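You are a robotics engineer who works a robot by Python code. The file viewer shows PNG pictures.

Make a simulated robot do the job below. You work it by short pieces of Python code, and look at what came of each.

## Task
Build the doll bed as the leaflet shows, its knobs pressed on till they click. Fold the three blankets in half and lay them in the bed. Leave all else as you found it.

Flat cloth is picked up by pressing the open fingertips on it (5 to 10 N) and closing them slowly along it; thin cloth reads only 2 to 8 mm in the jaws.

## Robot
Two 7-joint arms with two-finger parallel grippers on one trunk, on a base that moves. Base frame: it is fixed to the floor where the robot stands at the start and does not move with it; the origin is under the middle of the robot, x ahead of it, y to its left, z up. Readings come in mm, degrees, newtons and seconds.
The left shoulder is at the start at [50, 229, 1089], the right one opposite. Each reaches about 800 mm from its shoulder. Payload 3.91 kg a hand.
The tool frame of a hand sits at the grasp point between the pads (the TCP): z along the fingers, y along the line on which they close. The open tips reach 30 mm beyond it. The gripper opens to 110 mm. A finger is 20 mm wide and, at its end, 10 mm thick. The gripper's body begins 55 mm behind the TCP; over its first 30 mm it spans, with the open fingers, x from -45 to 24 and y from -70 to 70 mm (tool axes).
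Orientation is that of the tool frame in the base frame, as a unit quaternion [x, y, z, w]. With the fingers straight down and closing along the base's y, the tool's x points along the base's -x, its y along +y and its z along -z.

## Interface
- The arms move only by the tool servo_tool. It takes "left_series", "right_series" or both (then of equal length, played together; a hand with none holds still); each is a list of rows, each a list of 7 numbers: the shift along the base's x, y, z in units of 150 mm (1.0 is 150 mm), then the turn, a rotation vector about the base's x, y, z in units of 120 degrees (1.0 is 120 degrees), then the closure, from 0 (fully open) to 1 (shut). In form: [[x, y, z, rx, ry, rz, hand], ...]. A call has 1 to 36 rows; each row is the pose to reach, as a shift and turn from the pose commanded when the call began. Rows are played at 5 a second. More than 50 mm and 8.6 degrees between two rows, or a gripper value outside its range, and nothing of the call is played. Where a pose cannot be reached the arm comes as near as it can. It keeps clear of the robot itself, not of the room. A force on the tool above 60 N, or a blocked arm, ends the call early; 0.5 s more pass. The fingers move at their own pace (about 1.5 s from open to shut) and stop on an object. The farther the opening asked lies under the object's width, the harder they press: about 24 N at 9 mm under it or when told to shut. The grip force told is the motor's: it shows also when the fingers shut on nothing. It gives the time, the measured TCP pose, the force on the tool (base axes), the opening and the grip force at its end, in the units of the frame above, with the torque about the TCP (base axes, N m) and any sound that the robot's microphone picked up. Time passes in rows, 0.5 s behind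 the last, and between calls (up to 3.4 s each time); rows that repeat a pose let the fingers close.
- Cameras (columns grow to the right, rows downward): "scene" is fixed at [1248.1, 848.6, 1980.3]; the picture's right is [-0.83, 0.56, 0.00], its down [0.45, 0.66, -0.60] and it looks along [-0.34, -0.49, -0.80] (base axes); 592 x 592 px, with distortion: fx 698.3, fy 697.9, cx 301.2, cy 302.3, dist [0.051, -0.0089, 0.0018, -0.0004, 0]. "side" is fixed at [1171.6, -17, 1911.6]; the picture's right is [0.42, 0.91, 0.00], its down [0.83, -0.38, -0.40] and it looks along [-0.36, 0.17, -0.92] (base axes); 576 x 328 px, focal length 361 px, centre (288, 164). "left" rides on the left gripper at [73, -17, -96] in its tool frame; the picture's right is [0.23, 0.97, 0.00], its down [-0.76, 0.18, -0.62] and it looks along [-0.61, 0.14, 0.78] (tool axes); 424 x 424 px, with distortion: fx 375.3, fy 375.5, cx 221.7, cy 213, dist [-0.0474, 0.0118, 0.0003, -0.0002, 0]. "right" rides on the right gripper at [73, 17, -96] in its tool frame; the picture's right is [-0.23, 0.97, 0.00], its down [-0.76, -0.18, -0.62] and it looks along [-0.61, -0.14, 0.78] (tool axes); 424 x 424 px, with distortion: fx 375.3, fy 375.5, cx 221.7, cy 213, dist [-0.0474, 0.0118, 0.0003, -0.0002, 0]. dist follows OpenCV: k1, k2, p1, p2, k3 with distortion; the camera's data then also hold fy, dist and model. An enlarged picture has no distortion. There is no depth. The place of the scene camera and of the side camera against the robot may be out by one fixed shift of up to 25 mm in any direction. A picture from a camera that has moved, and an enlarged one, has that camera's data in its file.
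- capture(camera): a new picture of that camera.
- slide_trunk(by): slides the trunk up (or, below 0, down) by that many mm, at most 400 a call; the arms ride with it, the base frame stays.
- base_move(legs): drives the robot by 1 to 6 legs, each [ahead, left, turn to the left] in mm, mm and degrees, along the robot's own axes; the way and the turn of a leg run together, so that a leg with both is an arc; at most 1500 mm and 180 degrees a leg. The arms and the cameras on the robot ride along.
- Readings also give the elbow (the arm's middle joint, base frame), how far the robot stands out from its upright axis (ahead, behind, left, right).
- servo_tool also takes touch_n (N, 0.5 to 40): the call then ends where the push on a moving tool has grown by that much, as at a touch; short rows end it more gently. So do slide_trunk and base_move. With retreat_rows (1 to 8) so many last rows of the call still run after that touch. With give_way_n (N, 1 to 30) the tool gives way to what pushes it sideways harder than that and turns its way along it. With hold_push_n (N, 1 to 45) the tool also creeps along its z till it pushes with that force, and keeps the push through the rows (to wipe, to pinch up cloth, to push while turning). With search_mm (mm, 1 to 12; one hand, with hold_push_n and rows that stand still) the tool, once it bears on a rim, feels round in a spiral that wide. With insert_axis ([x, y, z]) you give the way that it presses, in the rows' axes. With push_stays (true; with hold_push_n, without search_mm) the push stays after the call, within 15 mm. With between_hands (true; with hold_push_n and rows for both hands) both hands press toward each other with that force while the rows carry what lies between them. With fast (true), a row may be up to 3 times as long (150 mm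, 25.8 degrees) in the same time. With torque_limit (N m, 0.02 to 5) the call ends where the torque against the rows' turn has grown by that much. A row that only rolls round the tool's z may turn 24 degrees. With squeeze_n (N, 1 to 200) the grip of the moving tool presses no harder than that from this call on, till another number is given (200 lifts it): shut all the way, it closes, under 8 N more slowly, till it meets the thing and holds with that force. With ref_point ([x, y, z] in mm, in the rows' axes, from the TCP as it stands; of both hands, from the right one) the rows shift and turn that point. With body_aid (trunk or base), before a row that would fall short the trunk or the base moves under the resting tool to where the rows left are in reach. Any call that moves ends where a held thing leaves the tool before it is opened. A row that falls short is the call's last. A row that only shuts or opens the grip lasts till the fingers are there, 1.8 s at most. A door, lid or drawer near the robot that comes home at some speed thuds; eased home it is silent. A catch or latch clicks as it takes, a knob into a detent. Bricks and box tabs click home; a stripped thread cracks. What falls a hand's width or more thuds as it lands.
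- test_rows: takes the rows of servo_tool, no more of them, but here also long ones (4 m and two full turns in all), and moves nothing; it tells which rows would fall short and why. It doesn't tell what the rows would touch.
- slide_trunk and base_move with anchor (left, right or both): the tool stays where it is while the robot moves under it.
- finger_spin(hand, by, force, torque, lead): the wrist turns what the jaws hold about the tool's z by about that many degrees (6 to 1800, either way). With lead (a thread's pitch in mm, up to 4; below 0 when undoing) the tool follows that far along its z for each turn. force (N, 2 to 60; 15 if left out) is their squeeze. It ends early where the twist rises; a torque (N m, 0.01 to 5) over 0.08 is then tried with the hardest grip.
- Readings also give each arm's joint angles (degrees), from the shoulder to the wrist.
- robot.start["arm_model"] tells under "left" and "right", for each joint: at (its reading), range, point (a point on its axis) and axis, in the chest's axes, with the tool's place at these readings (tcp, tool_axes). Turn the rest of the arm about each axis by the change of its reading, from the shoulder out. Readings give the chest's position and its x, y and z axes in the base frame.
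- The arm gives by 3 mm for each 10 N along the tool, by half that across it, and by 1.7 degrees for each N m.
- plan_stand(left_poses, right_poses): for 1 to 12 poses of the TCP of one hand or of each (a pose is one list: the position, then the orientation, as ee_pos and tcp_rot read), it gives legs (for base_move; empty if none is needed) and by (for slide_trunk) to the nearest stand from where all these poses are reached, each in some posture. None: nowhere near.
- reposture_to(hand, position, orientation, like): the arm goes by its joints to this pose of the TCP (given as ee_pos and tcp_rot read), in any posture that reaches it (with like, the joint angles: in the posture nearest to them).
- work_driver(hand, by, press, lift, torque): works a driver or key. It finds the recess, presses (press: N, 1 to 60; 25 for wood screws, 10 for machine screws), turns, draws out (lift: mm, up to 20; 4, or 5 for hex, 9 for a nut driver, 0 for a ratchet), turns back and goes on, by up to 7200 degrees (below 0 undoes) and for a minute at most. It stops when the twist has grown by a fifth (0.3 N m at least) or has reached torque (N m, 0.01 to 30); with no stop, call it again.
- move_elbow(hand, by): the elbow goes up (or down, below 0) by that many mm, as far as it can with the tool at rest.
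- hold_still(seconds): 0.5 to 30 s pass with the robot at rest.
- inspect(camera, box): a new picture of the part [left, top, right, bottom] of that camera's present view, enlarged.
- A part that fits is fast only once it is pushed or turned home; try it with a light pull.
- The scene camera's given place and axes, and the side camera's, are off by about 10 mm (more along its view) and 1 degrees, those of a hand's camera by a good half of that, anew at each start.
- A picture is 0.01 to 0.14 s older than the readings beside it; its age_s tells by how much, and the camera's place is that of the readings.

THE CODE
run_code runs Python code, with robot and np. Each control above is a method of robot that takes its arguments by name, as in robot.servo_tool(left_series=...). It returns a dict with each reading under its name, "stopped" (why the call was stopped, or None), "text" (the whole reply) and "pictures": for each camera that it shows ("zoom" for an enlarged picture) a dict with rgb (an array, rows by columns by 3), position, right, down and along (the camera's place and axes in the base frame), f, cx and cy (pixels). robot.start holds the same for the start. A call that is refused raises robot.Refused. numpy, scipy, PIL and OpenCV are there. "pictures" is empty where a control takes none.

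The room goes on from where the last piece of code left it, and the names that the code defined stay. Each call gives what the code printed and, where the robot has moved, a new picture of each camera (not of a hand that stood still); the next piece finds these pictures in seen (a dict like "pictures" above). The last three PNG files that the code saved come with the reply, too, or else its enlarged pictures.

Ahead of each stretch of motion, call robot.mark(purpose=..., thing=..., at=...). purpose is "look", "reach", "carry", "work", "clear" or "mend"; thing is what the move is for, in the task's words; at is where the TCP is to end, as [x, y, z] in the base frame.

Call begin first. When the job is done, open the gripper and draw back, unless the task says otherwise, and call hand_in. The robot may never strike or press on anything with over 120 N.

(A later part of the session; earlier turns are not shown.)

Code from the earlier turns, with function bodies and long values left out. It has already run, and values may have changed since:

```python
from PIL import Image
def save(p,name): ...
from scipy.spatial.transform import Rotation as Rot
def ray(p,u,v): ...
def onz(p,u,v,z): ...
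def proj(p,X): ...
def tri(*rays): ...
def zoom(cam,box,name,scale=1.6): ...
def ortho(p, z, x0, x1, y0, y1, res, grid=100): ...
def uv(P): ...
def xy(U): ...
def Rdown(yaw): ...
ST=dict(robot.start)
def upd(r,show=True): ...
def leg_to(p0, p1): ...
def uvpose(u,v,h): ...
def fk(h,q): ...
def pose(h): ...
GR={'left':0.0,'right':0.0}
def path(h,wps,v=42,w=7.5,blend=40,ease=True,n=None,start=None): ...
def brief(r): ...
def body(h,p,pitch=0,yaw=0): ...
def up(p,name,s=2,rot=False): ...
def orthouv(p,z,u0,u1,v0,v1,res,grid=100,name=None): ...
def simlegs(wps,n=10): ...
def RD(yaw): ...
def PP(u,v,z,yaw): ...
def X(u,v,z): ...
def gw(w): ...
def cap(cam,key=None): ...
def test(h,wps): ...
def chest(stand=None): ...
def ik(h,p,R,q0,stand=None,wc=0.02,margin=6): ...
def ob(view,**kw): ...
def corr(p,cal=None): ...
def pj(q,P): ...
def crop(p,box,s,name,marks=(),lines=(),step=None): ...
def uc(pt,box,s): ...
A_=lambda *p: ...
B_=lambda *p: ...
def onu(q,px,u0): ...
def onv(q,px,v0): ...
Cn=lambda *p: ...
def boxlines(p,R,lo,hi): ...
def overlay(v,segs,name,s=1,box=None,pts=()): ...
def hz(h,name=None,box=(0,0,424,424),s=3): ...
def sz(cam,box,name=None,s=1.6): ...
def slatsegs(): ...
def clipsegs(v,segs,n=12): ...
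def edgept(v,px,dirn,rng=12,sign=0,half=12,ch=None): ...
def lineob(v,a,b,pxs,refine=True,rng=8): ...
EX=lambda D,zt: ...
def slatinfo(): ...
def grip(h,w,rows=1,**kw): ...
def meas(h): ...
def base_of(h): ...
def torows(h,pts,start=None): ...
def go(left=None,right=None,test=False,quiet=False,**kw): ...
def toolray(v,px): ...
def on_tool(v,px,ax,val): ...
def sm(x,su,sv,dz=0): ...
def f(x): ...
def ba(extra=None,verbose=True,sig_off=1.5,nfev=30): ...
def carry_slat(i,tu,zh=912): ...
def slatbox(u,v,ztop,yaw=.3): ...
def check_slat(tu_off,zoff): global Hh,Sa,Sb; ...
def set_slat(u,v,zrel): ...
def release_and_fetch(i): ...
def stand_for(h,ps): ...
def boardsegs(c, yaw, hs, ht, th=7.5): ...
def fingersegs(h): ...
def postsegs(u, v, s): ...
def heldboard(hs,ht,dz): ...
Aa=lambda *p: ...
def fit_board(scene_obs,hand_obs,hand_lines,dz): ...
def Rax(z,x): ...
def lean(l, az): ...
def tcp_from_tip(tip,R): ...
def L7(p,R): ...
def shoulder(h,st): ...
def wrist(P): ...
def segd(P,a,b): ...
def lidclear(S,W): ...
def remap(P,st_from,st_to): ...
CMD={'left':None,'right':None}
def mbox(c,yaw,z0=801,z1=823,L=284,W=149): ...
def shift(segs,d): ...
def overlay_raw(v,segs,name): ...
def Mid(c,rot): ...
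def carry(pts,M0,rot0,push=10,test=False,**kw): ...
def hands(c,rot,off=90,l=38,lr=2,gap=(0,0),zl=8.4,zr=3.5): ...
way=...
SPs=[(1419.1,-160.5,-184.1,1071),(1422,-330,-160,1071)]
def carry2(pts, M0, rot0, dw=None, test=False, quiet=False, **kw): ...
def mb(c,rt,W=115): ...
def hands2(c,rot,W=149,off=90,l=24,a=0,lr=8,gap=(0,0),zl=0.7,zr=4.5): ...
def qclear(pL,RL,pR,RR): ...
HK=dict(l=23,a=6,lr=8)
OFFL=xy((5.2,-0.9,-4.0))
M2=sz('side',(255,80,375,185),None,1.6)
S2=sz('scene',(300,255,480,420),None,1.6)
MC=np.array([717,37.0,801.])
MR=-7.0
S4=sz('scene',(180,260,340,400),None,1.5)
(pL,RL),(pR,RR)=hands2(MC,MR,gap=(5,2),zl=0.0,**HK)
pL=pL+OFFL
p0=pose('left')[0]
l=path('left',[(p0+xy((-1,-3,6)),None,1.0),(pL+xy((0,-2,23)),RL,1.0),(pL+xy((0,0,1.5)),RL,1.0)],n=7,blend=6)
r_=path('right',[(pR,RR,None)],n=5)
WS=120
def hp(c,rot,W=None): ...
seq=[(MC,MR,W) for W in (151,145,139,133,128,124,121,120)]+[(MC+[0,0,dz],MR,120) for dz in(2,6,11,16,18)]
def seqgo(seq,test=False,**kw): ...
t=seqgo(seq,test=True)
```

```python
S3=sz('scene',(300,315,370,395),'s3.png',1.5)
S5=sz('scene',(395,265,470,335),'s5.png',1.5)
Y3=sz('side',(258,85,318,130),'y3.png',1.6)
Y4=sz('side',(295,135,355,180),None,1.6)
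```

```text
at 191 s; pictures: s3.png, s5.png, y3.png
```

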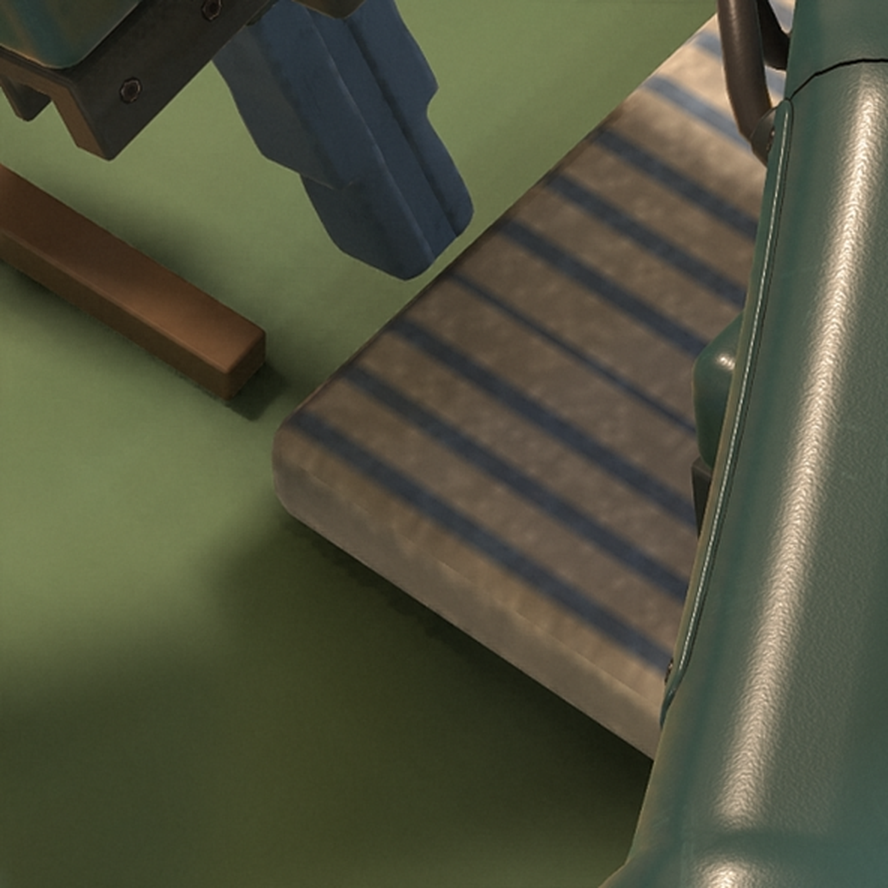

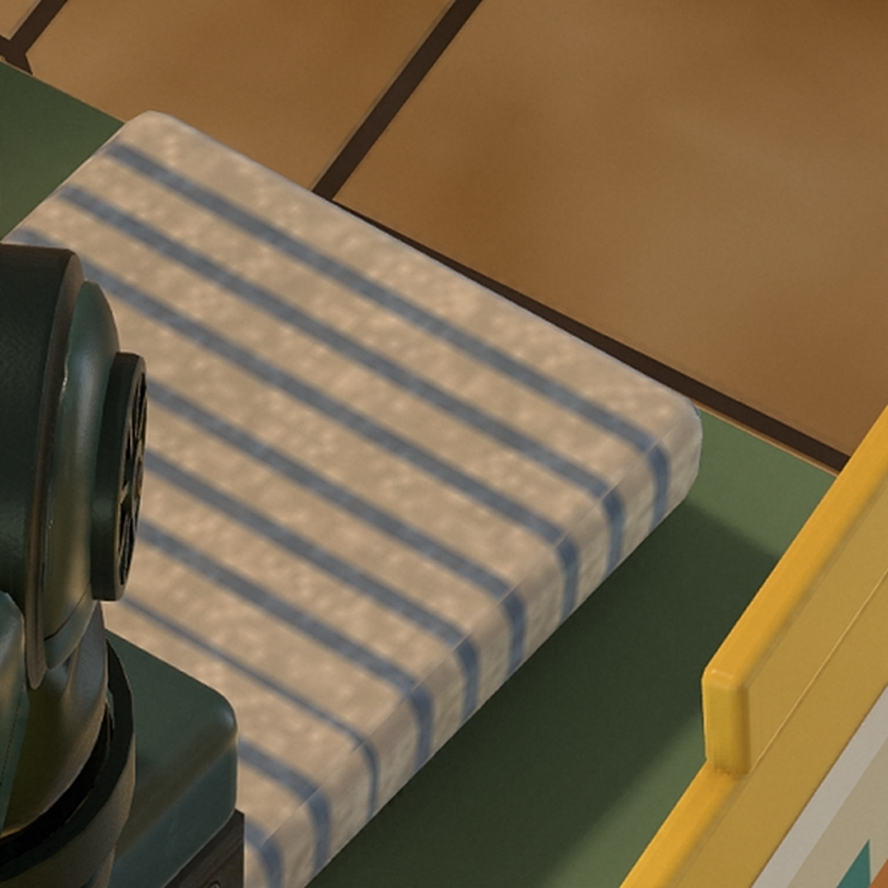

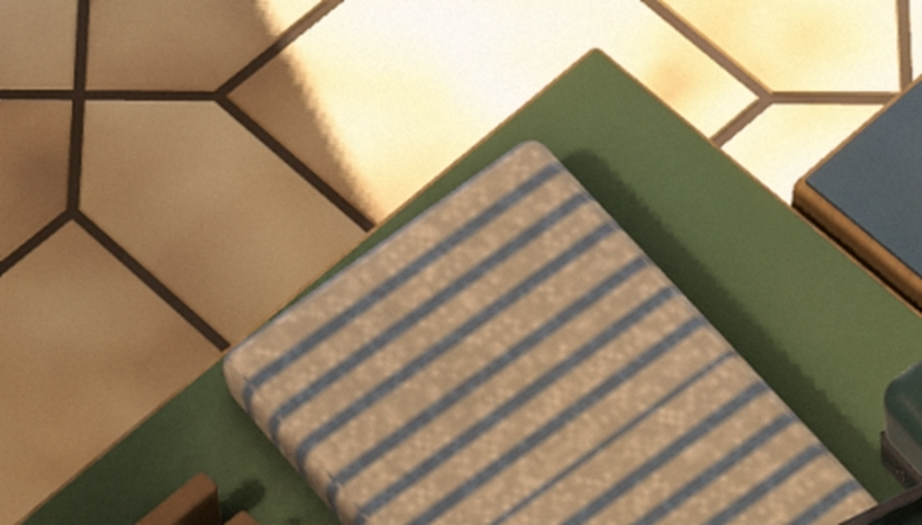

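```python
Image.fromarray(Y4['rgb']).save('y4.png')
HR=hz('right',None,s=2);overlay(HR,mb(MC+[0,0,18],MR,120)+fingersegs('right'),'hr.png')
```

```text
at 191 s; pictures: y4.png, hr.png
```

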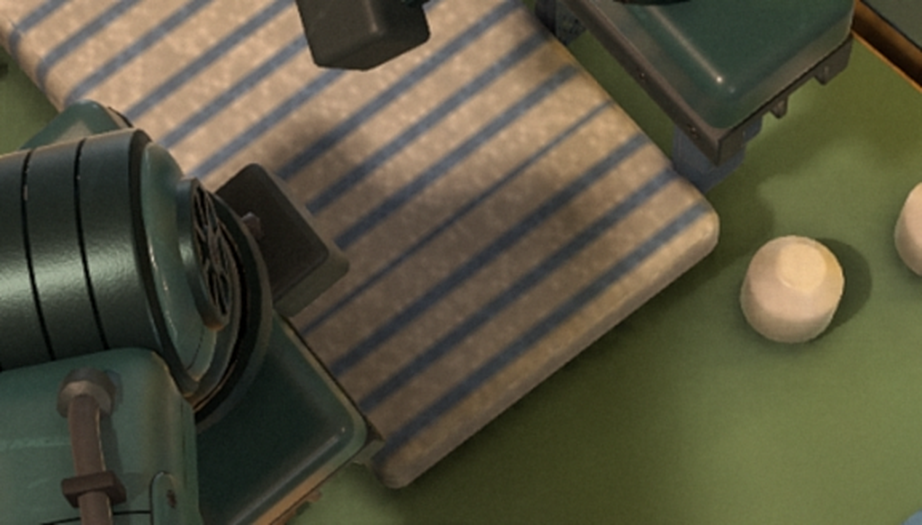

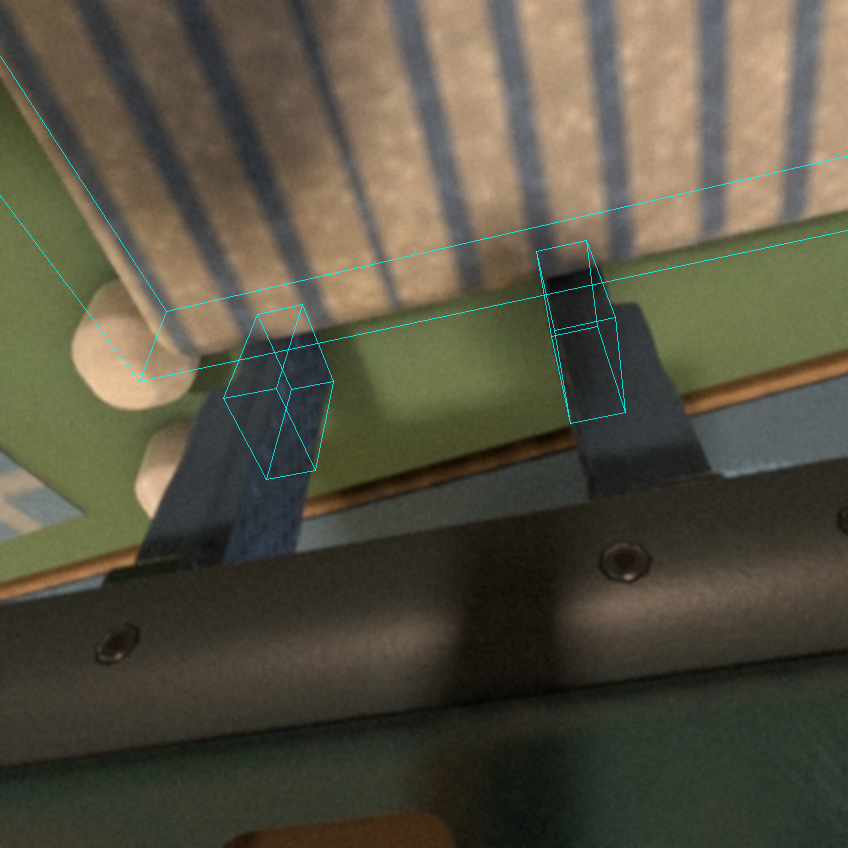

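```python
for nm,A_,ps,B_,py in [('far -v top',S5,(152,113),Y3,(228,358)),('far +v top',S5,(692,405),Y3,(533,143)),('near -v bot',S3,(284,508),Y4,(396,487)),('stripe1 -v top far',S5,(110,150),Y3,(249,385)),('stripe1 +v top far',S5,(658,445),Y3,(555,170))]:
    P,e=tri(ray(corr(A_),*ps),ray(corr(B_),*py));print(nm,uv(P),e)
r=robot.hold_still(seconds=0.5) if False else None
print(uv(ST['left_ft_force']),uv(ST['right_ft_force']))
```

```text
far -v top [568.8  -1.7 822.2] [0.4, 0.4]
far +v top [583.6 111.2 835.1] [0.9, 0.9]
near -v bot [848.8 -35.4 807.4] [0.2, 0.2]
stripe1 -v top far [580.   -3.7 822. ] [0.2, 0.2]
stripe1 +v top far [594.  110.  833.7] [1.3, 1.3]
[ 0.5 -3.2 -0.7] [-0.4  2.8 -0.3]
at 191 s; pictures: none, as the robot has not moved
```

```python
nrm=xy(Rot.from_euler('z',MR,degrees=True).apply([0,1,0]))
pl,Rl=pose('left');pr,Rr=pose('right')
(aL,RL),(aR,RR)=hp(MC,MR,120)
L=[(pl,Rl,1.0)]*3+[(pl-nrm*2,Rl,1.0),(pl-nrm*4+[0,0,-3],RL,1.0),(aL-nrm*4+[0,0,8],RL,1.0),(aL-nrm*4+[0,0,2],RL,1.0),(aL-nrm*4,RL,1.0)]
R_=[(aR+nrm*a+[0,0,b],RR,GR['right']) for a,b in((3,13),(11,6),(21,1),(28,0),(30,0))]
robot.mark(purpose='mend',thing='mattress',at=[float(x) for x in R_[-1][0]])
go(left=L,right=R_,touch_n=9)
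MC=MC+uv(nrm*13)
MY=sz('side',(245,80,375,195),None,1.6)
MS=sz('scene',(290,250,470,420),None,1.6)
for V,nm in((MY,'my.png'),(MS,'ms.png')): overlay(V,mbox(MC,MR)+shift(fingersegs('left'),-OFFL)+fingersegs('right'),nm)
HL=hz('left','hl.png',(70,30,330,290),2.2)
```

```text
t=193.2 stopped=stopped in row 7 (left hand): the force on the tool changed by as much as was asked; the commanded pose now lies on the row's line, as far along as the tool got
 left uv[804.4 -58.7 847.2] zax[-0.051, 0.405, -0.913] yax[-0.987, 0.117, 0.108] F[ 0.2 -0.9  1.3] T[-0.03, 0.07, 0.04] w0.0 gf17.0 q[ 83  -5 -84  32  97 -70 -60] elb[1052.9 -317.1 1035.9]
 right uv[818.4 121.3 834.8] zax[0.014, 0.133, -0.991] yax[-0.993, 0.114, 0.001] F[-0.1  0.   0. ] T[0.01, -0.02, -0.01] w49.0 gf0.1 q[  79   21  -74   48 -113   95  -63] elb[1102.6  187.3 1019. ]
 base uv[1419.1 -160.5] hd -184.1 chest z 1071
 left joints allow a turn about the tool's z of: [110.0, -230.0] | right joints allow a turn about the tool's z of: [240.0, -110.0] | stops so far: 1 | stopped in row 7 (left hand): the force on the tool changed by as much as was asked; the commanded pose now lies on the row's line, as far along as the tool got
at 193 s; pictures: scene, right, side, my.png, ms.png, hl.png
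```

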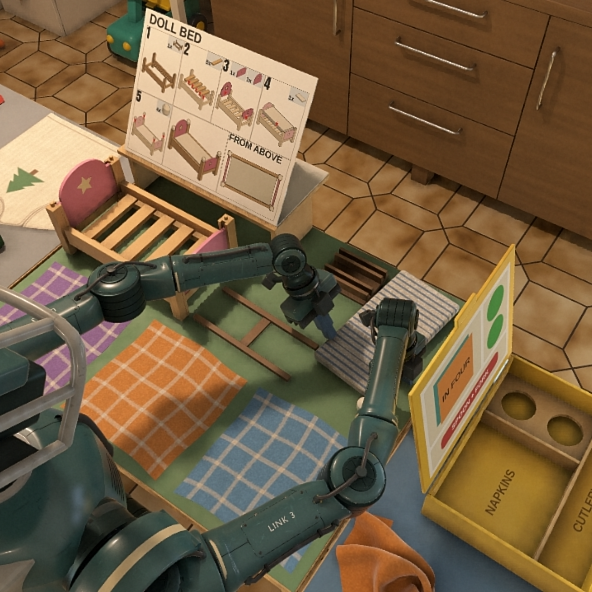

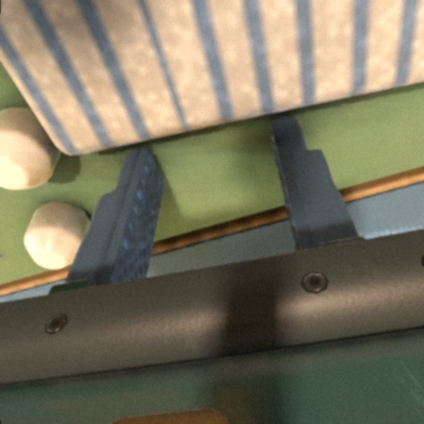

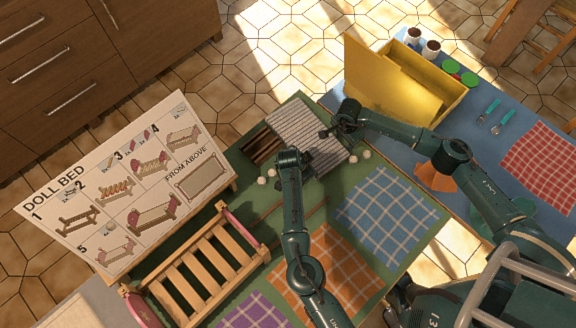

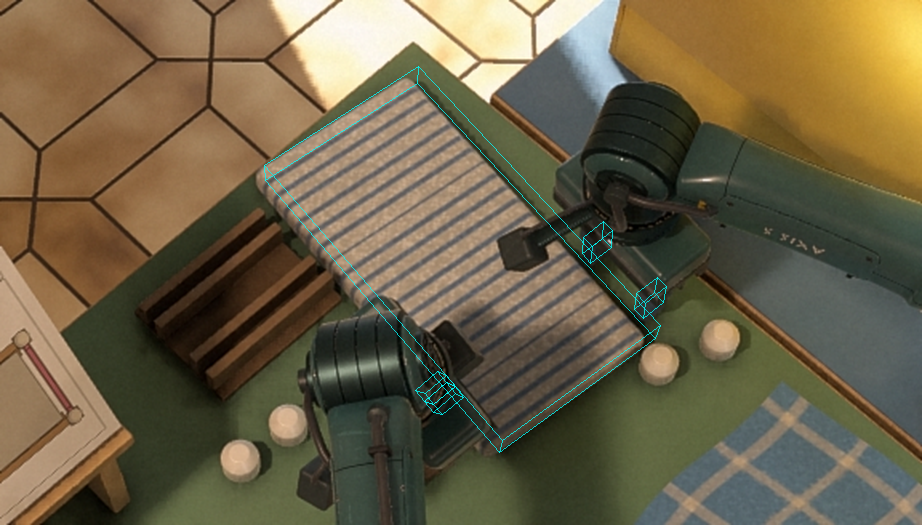

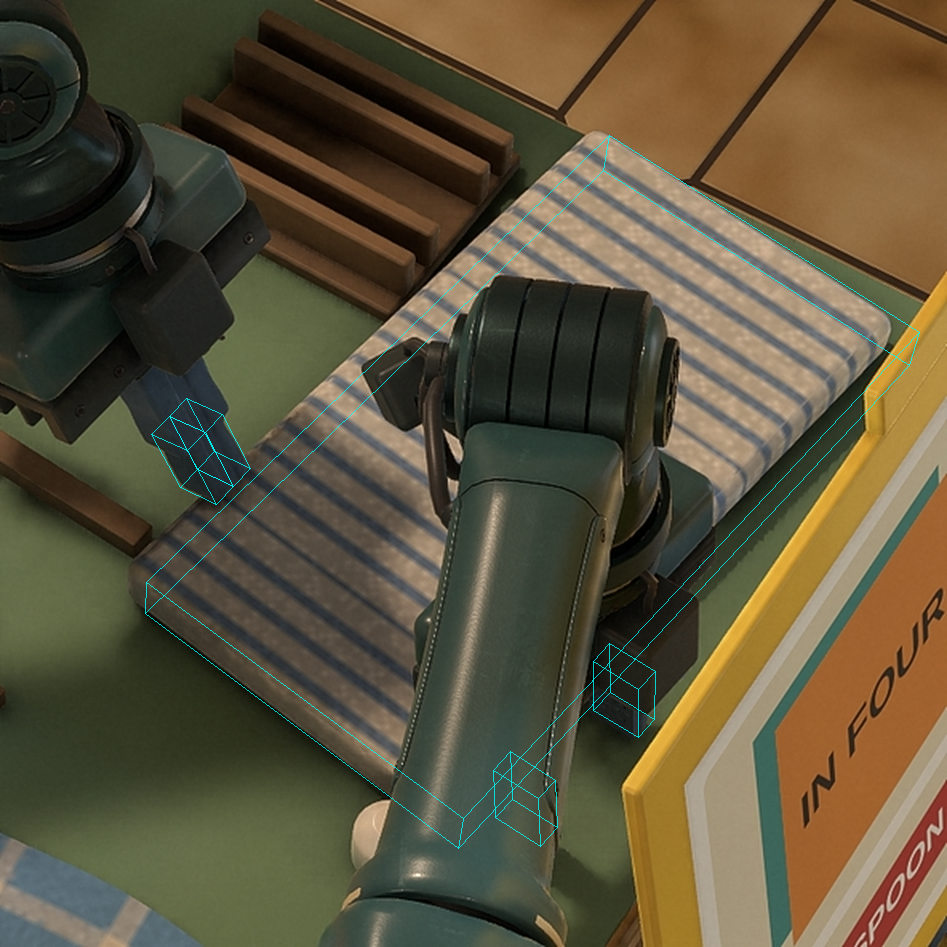

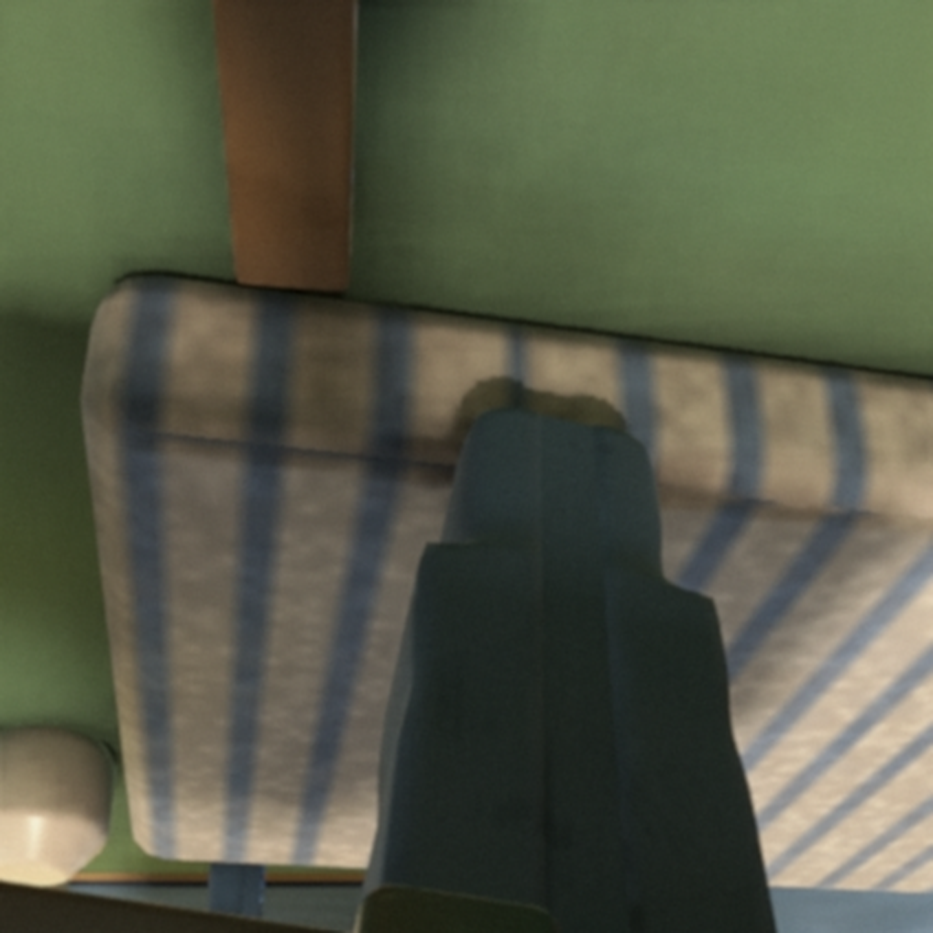

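```python
MC=np.array([716.3,40.3,801.]);MR=-7.0
overlay(MY,mbox(MC,MR),'my.png');overlay(MS,mbox(MC,MR),'ms.png')
HR=hz('right',None,s=2);overlay(HR,mbox(MC,MR)+fingersegs('right'),'hr.png')
```

```text
at 193 s; pictures: my.png, ms.png, hr.png
```

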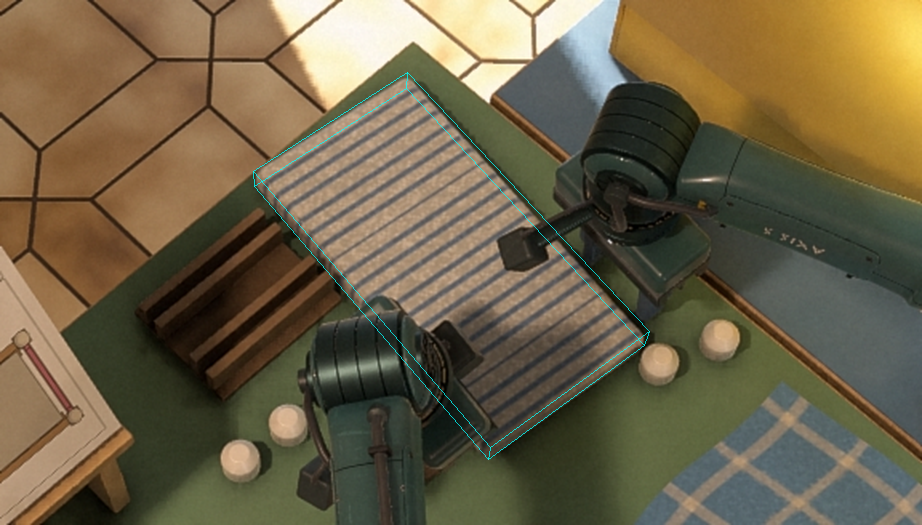

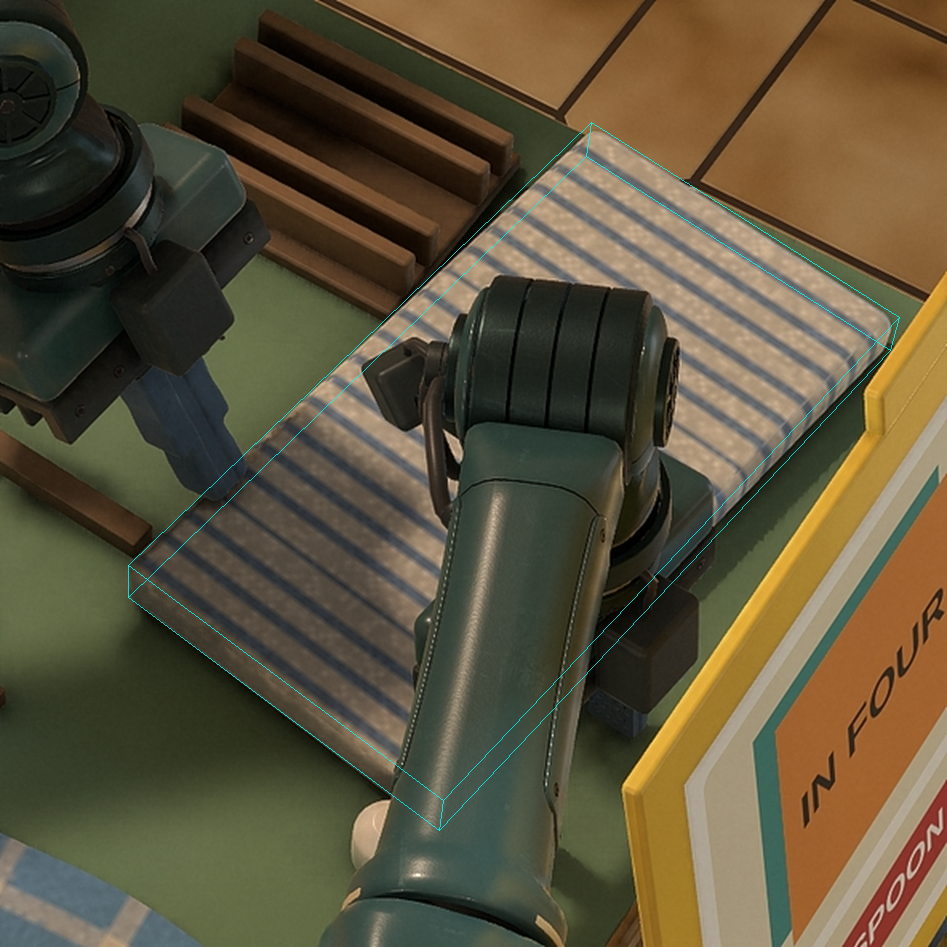

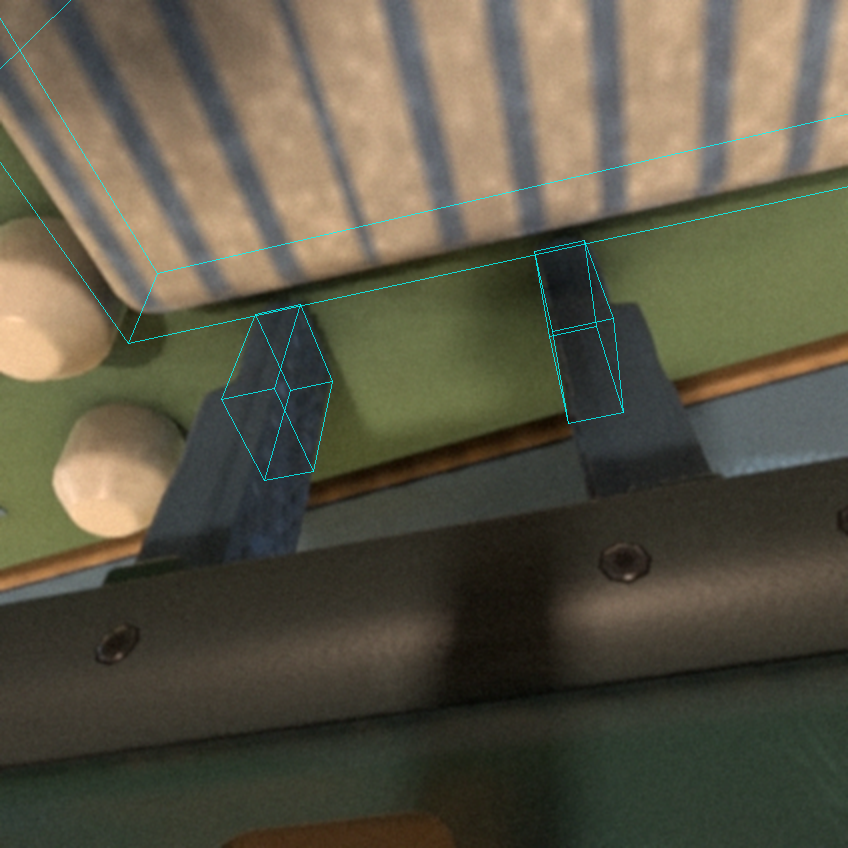

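```python
MC=np.array([716.3,39.3,801.])
way[0]=(tuple(MC),MR,0);way[1]=((722,36,845),-3,0)
for l_,a_,lr_ in((14,9,7),(12,10,6),(16,8,8)):
    ql,qr=np.array(ST['left_joint angles']),np.array(ST['right_joint angles']);print('l',l_,'a',a_,'lr',lr_)
    for i,(c,rt,k) in enumerate(way):
        (a,Ra),(b,Rb)=hands2(c,rt,W=139,l=l_,a=a_,lr=lr_)
        ql,e1,el=ik('left',a+OFFL,Ra,ql,stand=SPs[k]);qr,e2,er=ik('right',b,Rb,qr,stand=SPs[k])
        print('  ',np.round(c),rt,'L',np.round(ql),round(e1,1),'R',np.round(qr),round(e2,1),'clear',qclear(a,Ra,b,Rb))
```

```text
l 14 a 9 lr 7
   [716.  39. 801.] -7.0 L [ 84.  -8. -90.  33.  92. -70. -55.] 0.0 R [ 87.  20. -95.  47. -94.  88. -60.] 0.0 clear 32
   [722  36 845] -3 L [ 88.  -4. -90.  43.  92. -73. -44.] 0.0 R [  97.   20. -108.   49.  -81.   86.  -64.] 0.0 clear 32
   [745   0 910] 12 L [ 96.   4. -90.  65.  90. -77. -14.] 0.0 R [ 107.   19. -115.   51.  -73.   87.  -78.] 0.0 clear 32
   [790 -60 965] 40 L [110.   5. -96.  79.  96. -81.  27.] 0.0 R [ 112.   14. -115.   47.  -68.   89. -105.] 0.0 clear 32
   [822 -95 975] 66 L [ 117.   -4. -103.   74.  103.  -84.   54.] 0.0 R [ 109.    6. -114.   35.  -66.   89. -134.] 0.0 clear 32
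   [ 832. -498.  975.] 90 L [ 115.   -8. -103.   67.  103.  -84.   51.] 0.0 R [ 108.    5. -113.   28.  -67.   91. -139.] 0.0 clear 32
   [ 832. -498.  881.] 90 L [ 101.   -7. -100.   71.   87.  -83.   57.] 0.0 R [ 100.    9. -112.   38.  -73.   81. -133.] 0.0 clear 32
l 12 a 10 lr 6
   [716.  39. 801.] -7.0 L [ 84.  -8. -90.  34.  89. -70. -53.] 0.0 R [  91.   20. -105.   47.  -85.   83.  -60.] 0.0 clear 31
   [722  36 845] -3 L [ 89.  -4. -90.  43.  89. -73. -42.] 0.0 R [  99.   20. -113.   49.  -76.   83.  -64.] 0.0 clear 31
   [745   0 910] 12 L [ 96.   3. -90.  64.  88. -79. -14.] 0.0 R [ 106.   19. -115.   51.  -72.   87.  -78.] 0.0 clear 31
   [790 -60 965] 40 L [111.   3. -99.  77.  98. -82.  26.] 0.0 R [ 111.   14. -115.   46.  -67.   89. -106.] 0.0 clear 31
   [822 -95 975] 66 L [ 118.   -6. -104.   71.  106.  -85.   52.] 0.0 R [ 109.    5. -114.   32.  -66.   90. -135.] 0.0 clear 31
   [ 832. -498.  975.] 90 L [ 116.  -10. -104.   64.  106.  -85.   49.] 0.0 R [ 107.    3. -113.   24.  -67.   92. -141.] 0.0 clear 31
   [ 832. -498.  881.] 90 L [ 102.   -8. -102.   68.   90.  -84.   55.] 0.0 R [ 100.    9. -112.   36.  -72.   82. -135.] 0.0 clear 31
l 16 a 8 lr 8
   [716.  39. 801.] -7.0 L [ 84.  -7. -90.  31.  95. -70. -57.] 0.0 R [  92.   19. -107.   47.  -84.   83.  -59.] 0.0 clear 33
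   [722  36 845] -3 L [ 88.  -3. -90.  43.  94. -72. -45.] 0.0 R [  99.   19. -113.   49.  -77.   84.  -64.] 0.0 clear 33
   [745   0 910] 12 L [ 96.   6. -90.  66.  91. -75. -15.] 0.0 R [ 107.   19. -115.   52.  -74.   87.  -77.] 0.0 clear 33
   [790 -60 965] 40 L [108.   7. -94.  81.  93. -80.  28.] 0.0 R [ 112.   14. -115.   49.  -69.   88. -104.] 0.0 clear 33
   [822 -95 975] 66 L [ 116.   -2. -101.   77.  100.  -83.   56.] 0.0 R [ 110.    7. -114.   37.  -67.   88. -133.] 0.0 clear 33
   [ 832. -498.  975.] 90 L [ 114.   -6. -101.   70.  100.  -83.   53.] 0.0 R [ 108.    6. -114.   31.  -68.   89. -138.] 0.0 clear 33
   [ 832. -498.  881.] 90 L [100.  -5. -99.  74.  84. -82.  59.] 0.0 R [ 100.   10. -111.   41.  -75.   80. -132.] 0.0 clear 33
at 193 s; pictures: none, as the robot has not moved
```

```python
HK=dict(l=14,a=9,lr=7)
(pL,RL),(pR,RR)=hands2(MC,MR,gap=(6,0),zl=0.0,**HK);pL=pL+OFFL
print(uv(pL),uv(pR))
p0=pose('left')[0]
l=path('left',[(p0+xy((-1,-3,5)),None,1.0),(pL+xy((0,-1,22)),RL,1.0),(pL+xy((0,0,0.3)),RL,1.0)],n=7,blend=6);r_=path('right',[(pR,RR,None)],n=5)
t=go(left=l,right=r_,test=True)
if 'every row' in t['text']:
    robot.mark(purpose='mend',thing='mattress',at=[float(x) for x in pL])
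    go(left=l,right=r_,touch_n=9)
    S3=sz('scene',(295,310,365,390),None,1.5);overlay(S3,mbox(MC,MR)+shift(fingersegs('left'),-OFFL),'s3.png')
    HL=hz('left','hl.png',(70,30,330,290),2.2)
    HR=hz('right',None,s=2);overlay(HR,mbox(MC,MR)+fingersegs('right'),'hr.png')
```

```text
[803.5 -69.9 829.7] [815.7 110.4 835.3]
7 every row is in reach
t=195.4 stopped=None
 left uv[803.7 -69.4 829.5] zax[-0.116, 0.26, -0.959] yax[-0.98, 0.125, 0.153] F[-0.2 -0.3  0. ] T[0.01, 0.0, 0.01] w0.0 gf17.5 q[ 83  -6 -89  34  91 -70 -56] elb[1054.6 -312.8 1035.9]
 right uv[815.6 110.5 835.1] zax[0.013, 0.12, -0.993] yax[-0.992, 0.123, 0.002] F[ 0.2 -0.2  0. ] T[0.02, 0.03, 0.0] w49.0 gf0.1 q[  79   20  -74   47 -112   95  -62] elb[1099.4  178.7 1019.2]
 base uv[1419.1 -160.5] hd -184.1 chest z 1071
 left joints allow a turn about the tool's z of: [110.0, -220.0] | right joints allow a turn about the tool's z of: [240.0, -110.0] | stops so far: 1
at 195 s; pictures: scene, right, left, side, s3.png, hl.png, hr.png
```

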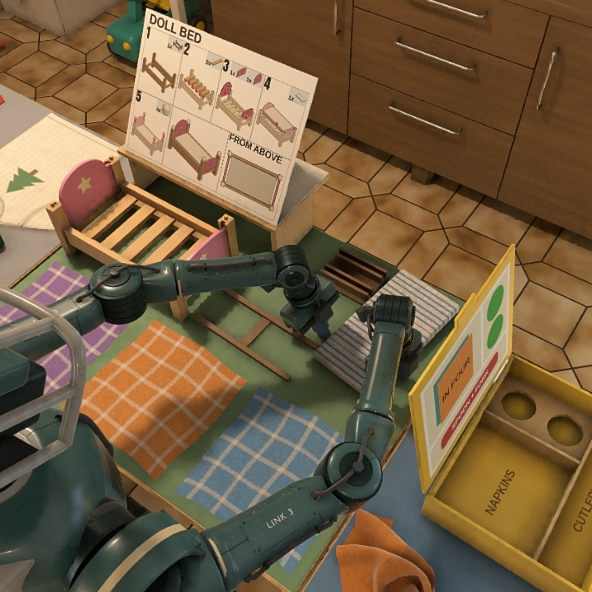

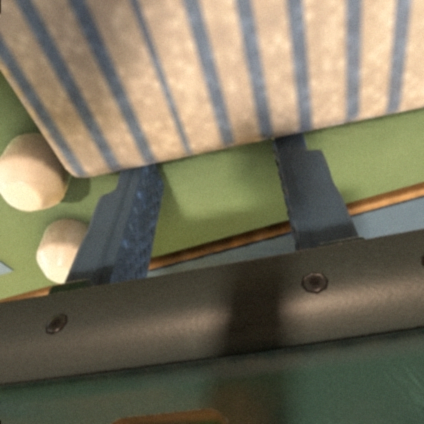

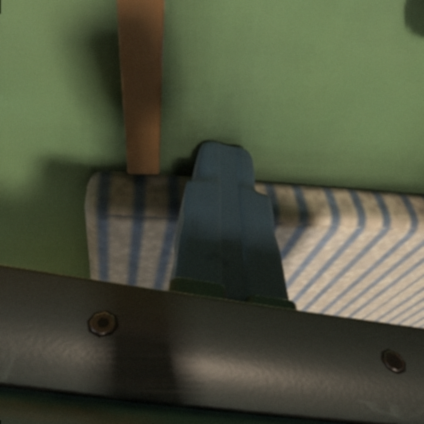

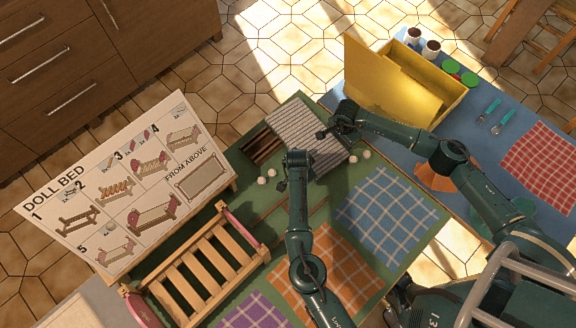

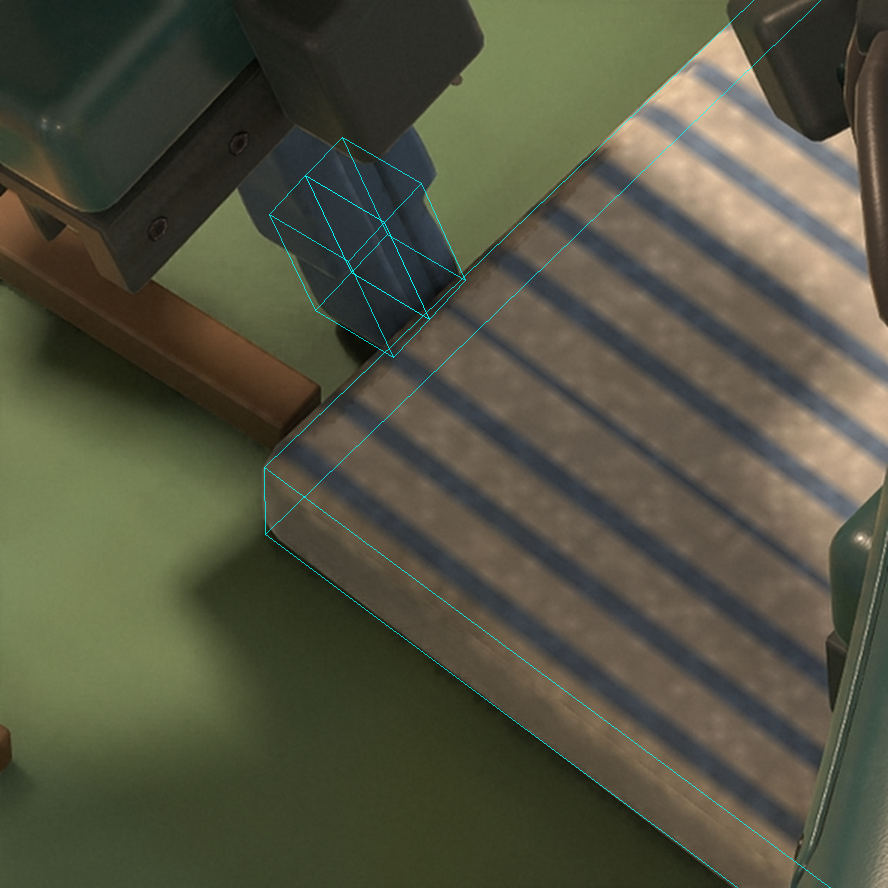

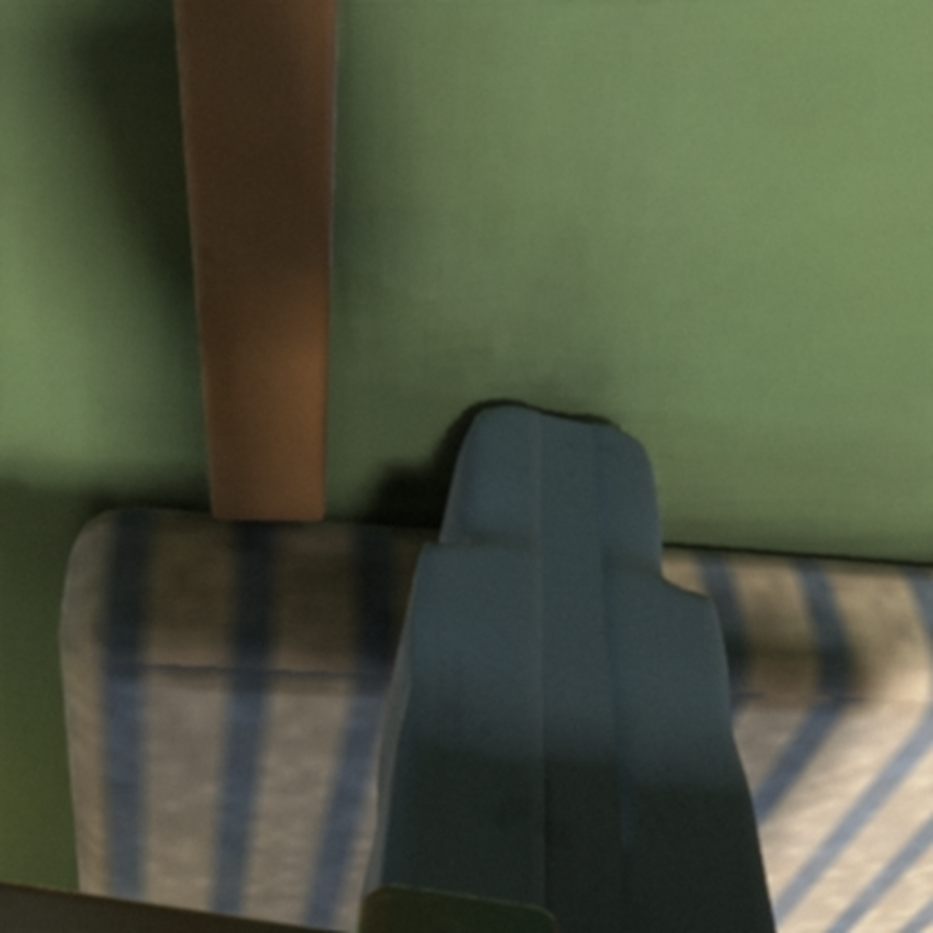

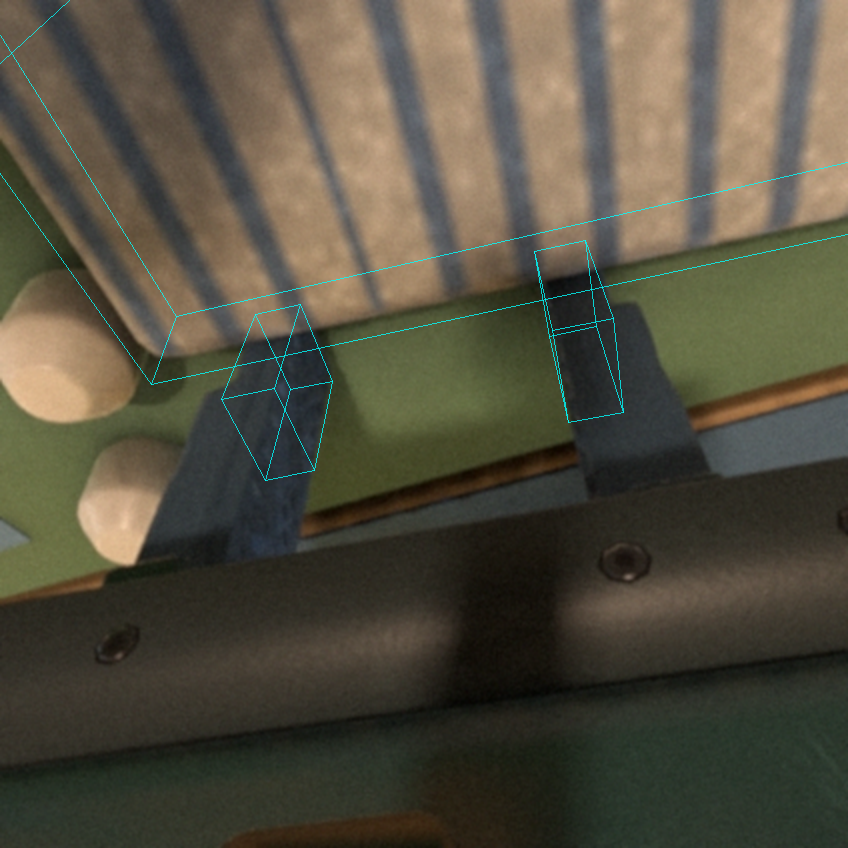

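```python
WS=138
robot.mark(purpose='carry',thing='mattress',at=[float(x) for x in hp((832,-498.5,884),90)[1][0]])
sq=[]
L=[];R_=[]
for gl,gr in((3,0),(-1,-1),(-4,-4),(-5.5,-5.5)):
    (a,Ra),(b,Rb)=hands2(MC,MR,gap=(gl,gr),zl=0.3,**HK);L.append((a+OFFL,Ra,1.0));R_.append((b,Rb,GR['right']))
r=go(left=L,right=R_);CMD['left']=CMD['right']=None
FL=uv(r['left_ft_force']);FR=uv(r['right_ft_force']);print(FL,FR)
if FR[1]-FL[1]>4.5:
    seqgo([(MC+[0,0,dz],MR,138) for dz in(2,6,11,16,18)])
MY=sz('side',(245,80,375,195),None,1.6)
MS=sz('scene',(290,250,470,420),None,1.6)
for V,nm in((MY,'my.png'),(MS,'ms.png')): overlay(V,mb(MC+[0,0,18],MR,138)+shift(fingersegs('left'),-OFFL)+fingersegs('right'),nm)
HL=hz('left','hl.png',(70,30,330,290),2.2)
```

```text
t=196.8 stopped=None
 left uv[804.  -60.8 829.9] zax[-0.129, 0.248, -0.96] yax[-0.98, 0.116, 0.162] F[-0.7 -4.9 -0.3] T[-0.13, -0.02, 0.03] w0.0 gf17.3 q[ 84  -8 -89  32  90 -70 -55] elb[1057.  -300.5 1036.9]
 right uv[815.4 107.8 835.4] zax[0.015, 0.126, -0.992] yax[-0.992, 0.127, 0.002] F[0.1 4.7 0.3] T[0.11, -0.02, -0.02] w49.0 gf0.0 q[  79   19  -74   46 -112   95  -62] elb[1098.7  176.8 1020. ]
 base uv[1419.1 -160.5] hd -184.1 chest z 1071
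 left joints allow a turn about the tool's z of: [110.0, -220.0] | right joints allow a turn about the tool's z of: [240.0, -110.0] | stops so far: 1
[-0.7 -4.9 -0.3] [0.1 4.7 0.3]
t=198.2 stopped=None
 left uv[805.7 -56.8 847.8] zax[-0.117, 0.262, -0.958] yax[-0.98, 0.125, 0.154] F[ 0.  -2.6 -0.7] T[-0.11, 0.04, 0.01] w0.0 gf17.4 q[ 85  -8 -87  32  91 -72 -55] elb[1056.6 -301.5 1045.1]
 right uv[815.2 103.1 853. ] zax[0.02, 0.12, -0.993] yax[-0.993, 0.119, -0.006] F[ 0.4  2.4 -0.2] T[0.05, -0.02, 0.02] w49.0 gf0.1 q[  81   19  -74   46 -112   97  -62] elb[1095.9  174.7 1028. ]
 base uv[1419.1 -160.5] hd -184.1 chest z 1071
 left joints allow a turn about the tool's z of: [110.0, -220.0] | right joints allow a turn about the tool's z of: [240.0, -110.0] | stops so far: 1
at 198 s; pictures: scene, right, left, side, my.png, ms.png, hl.png
```

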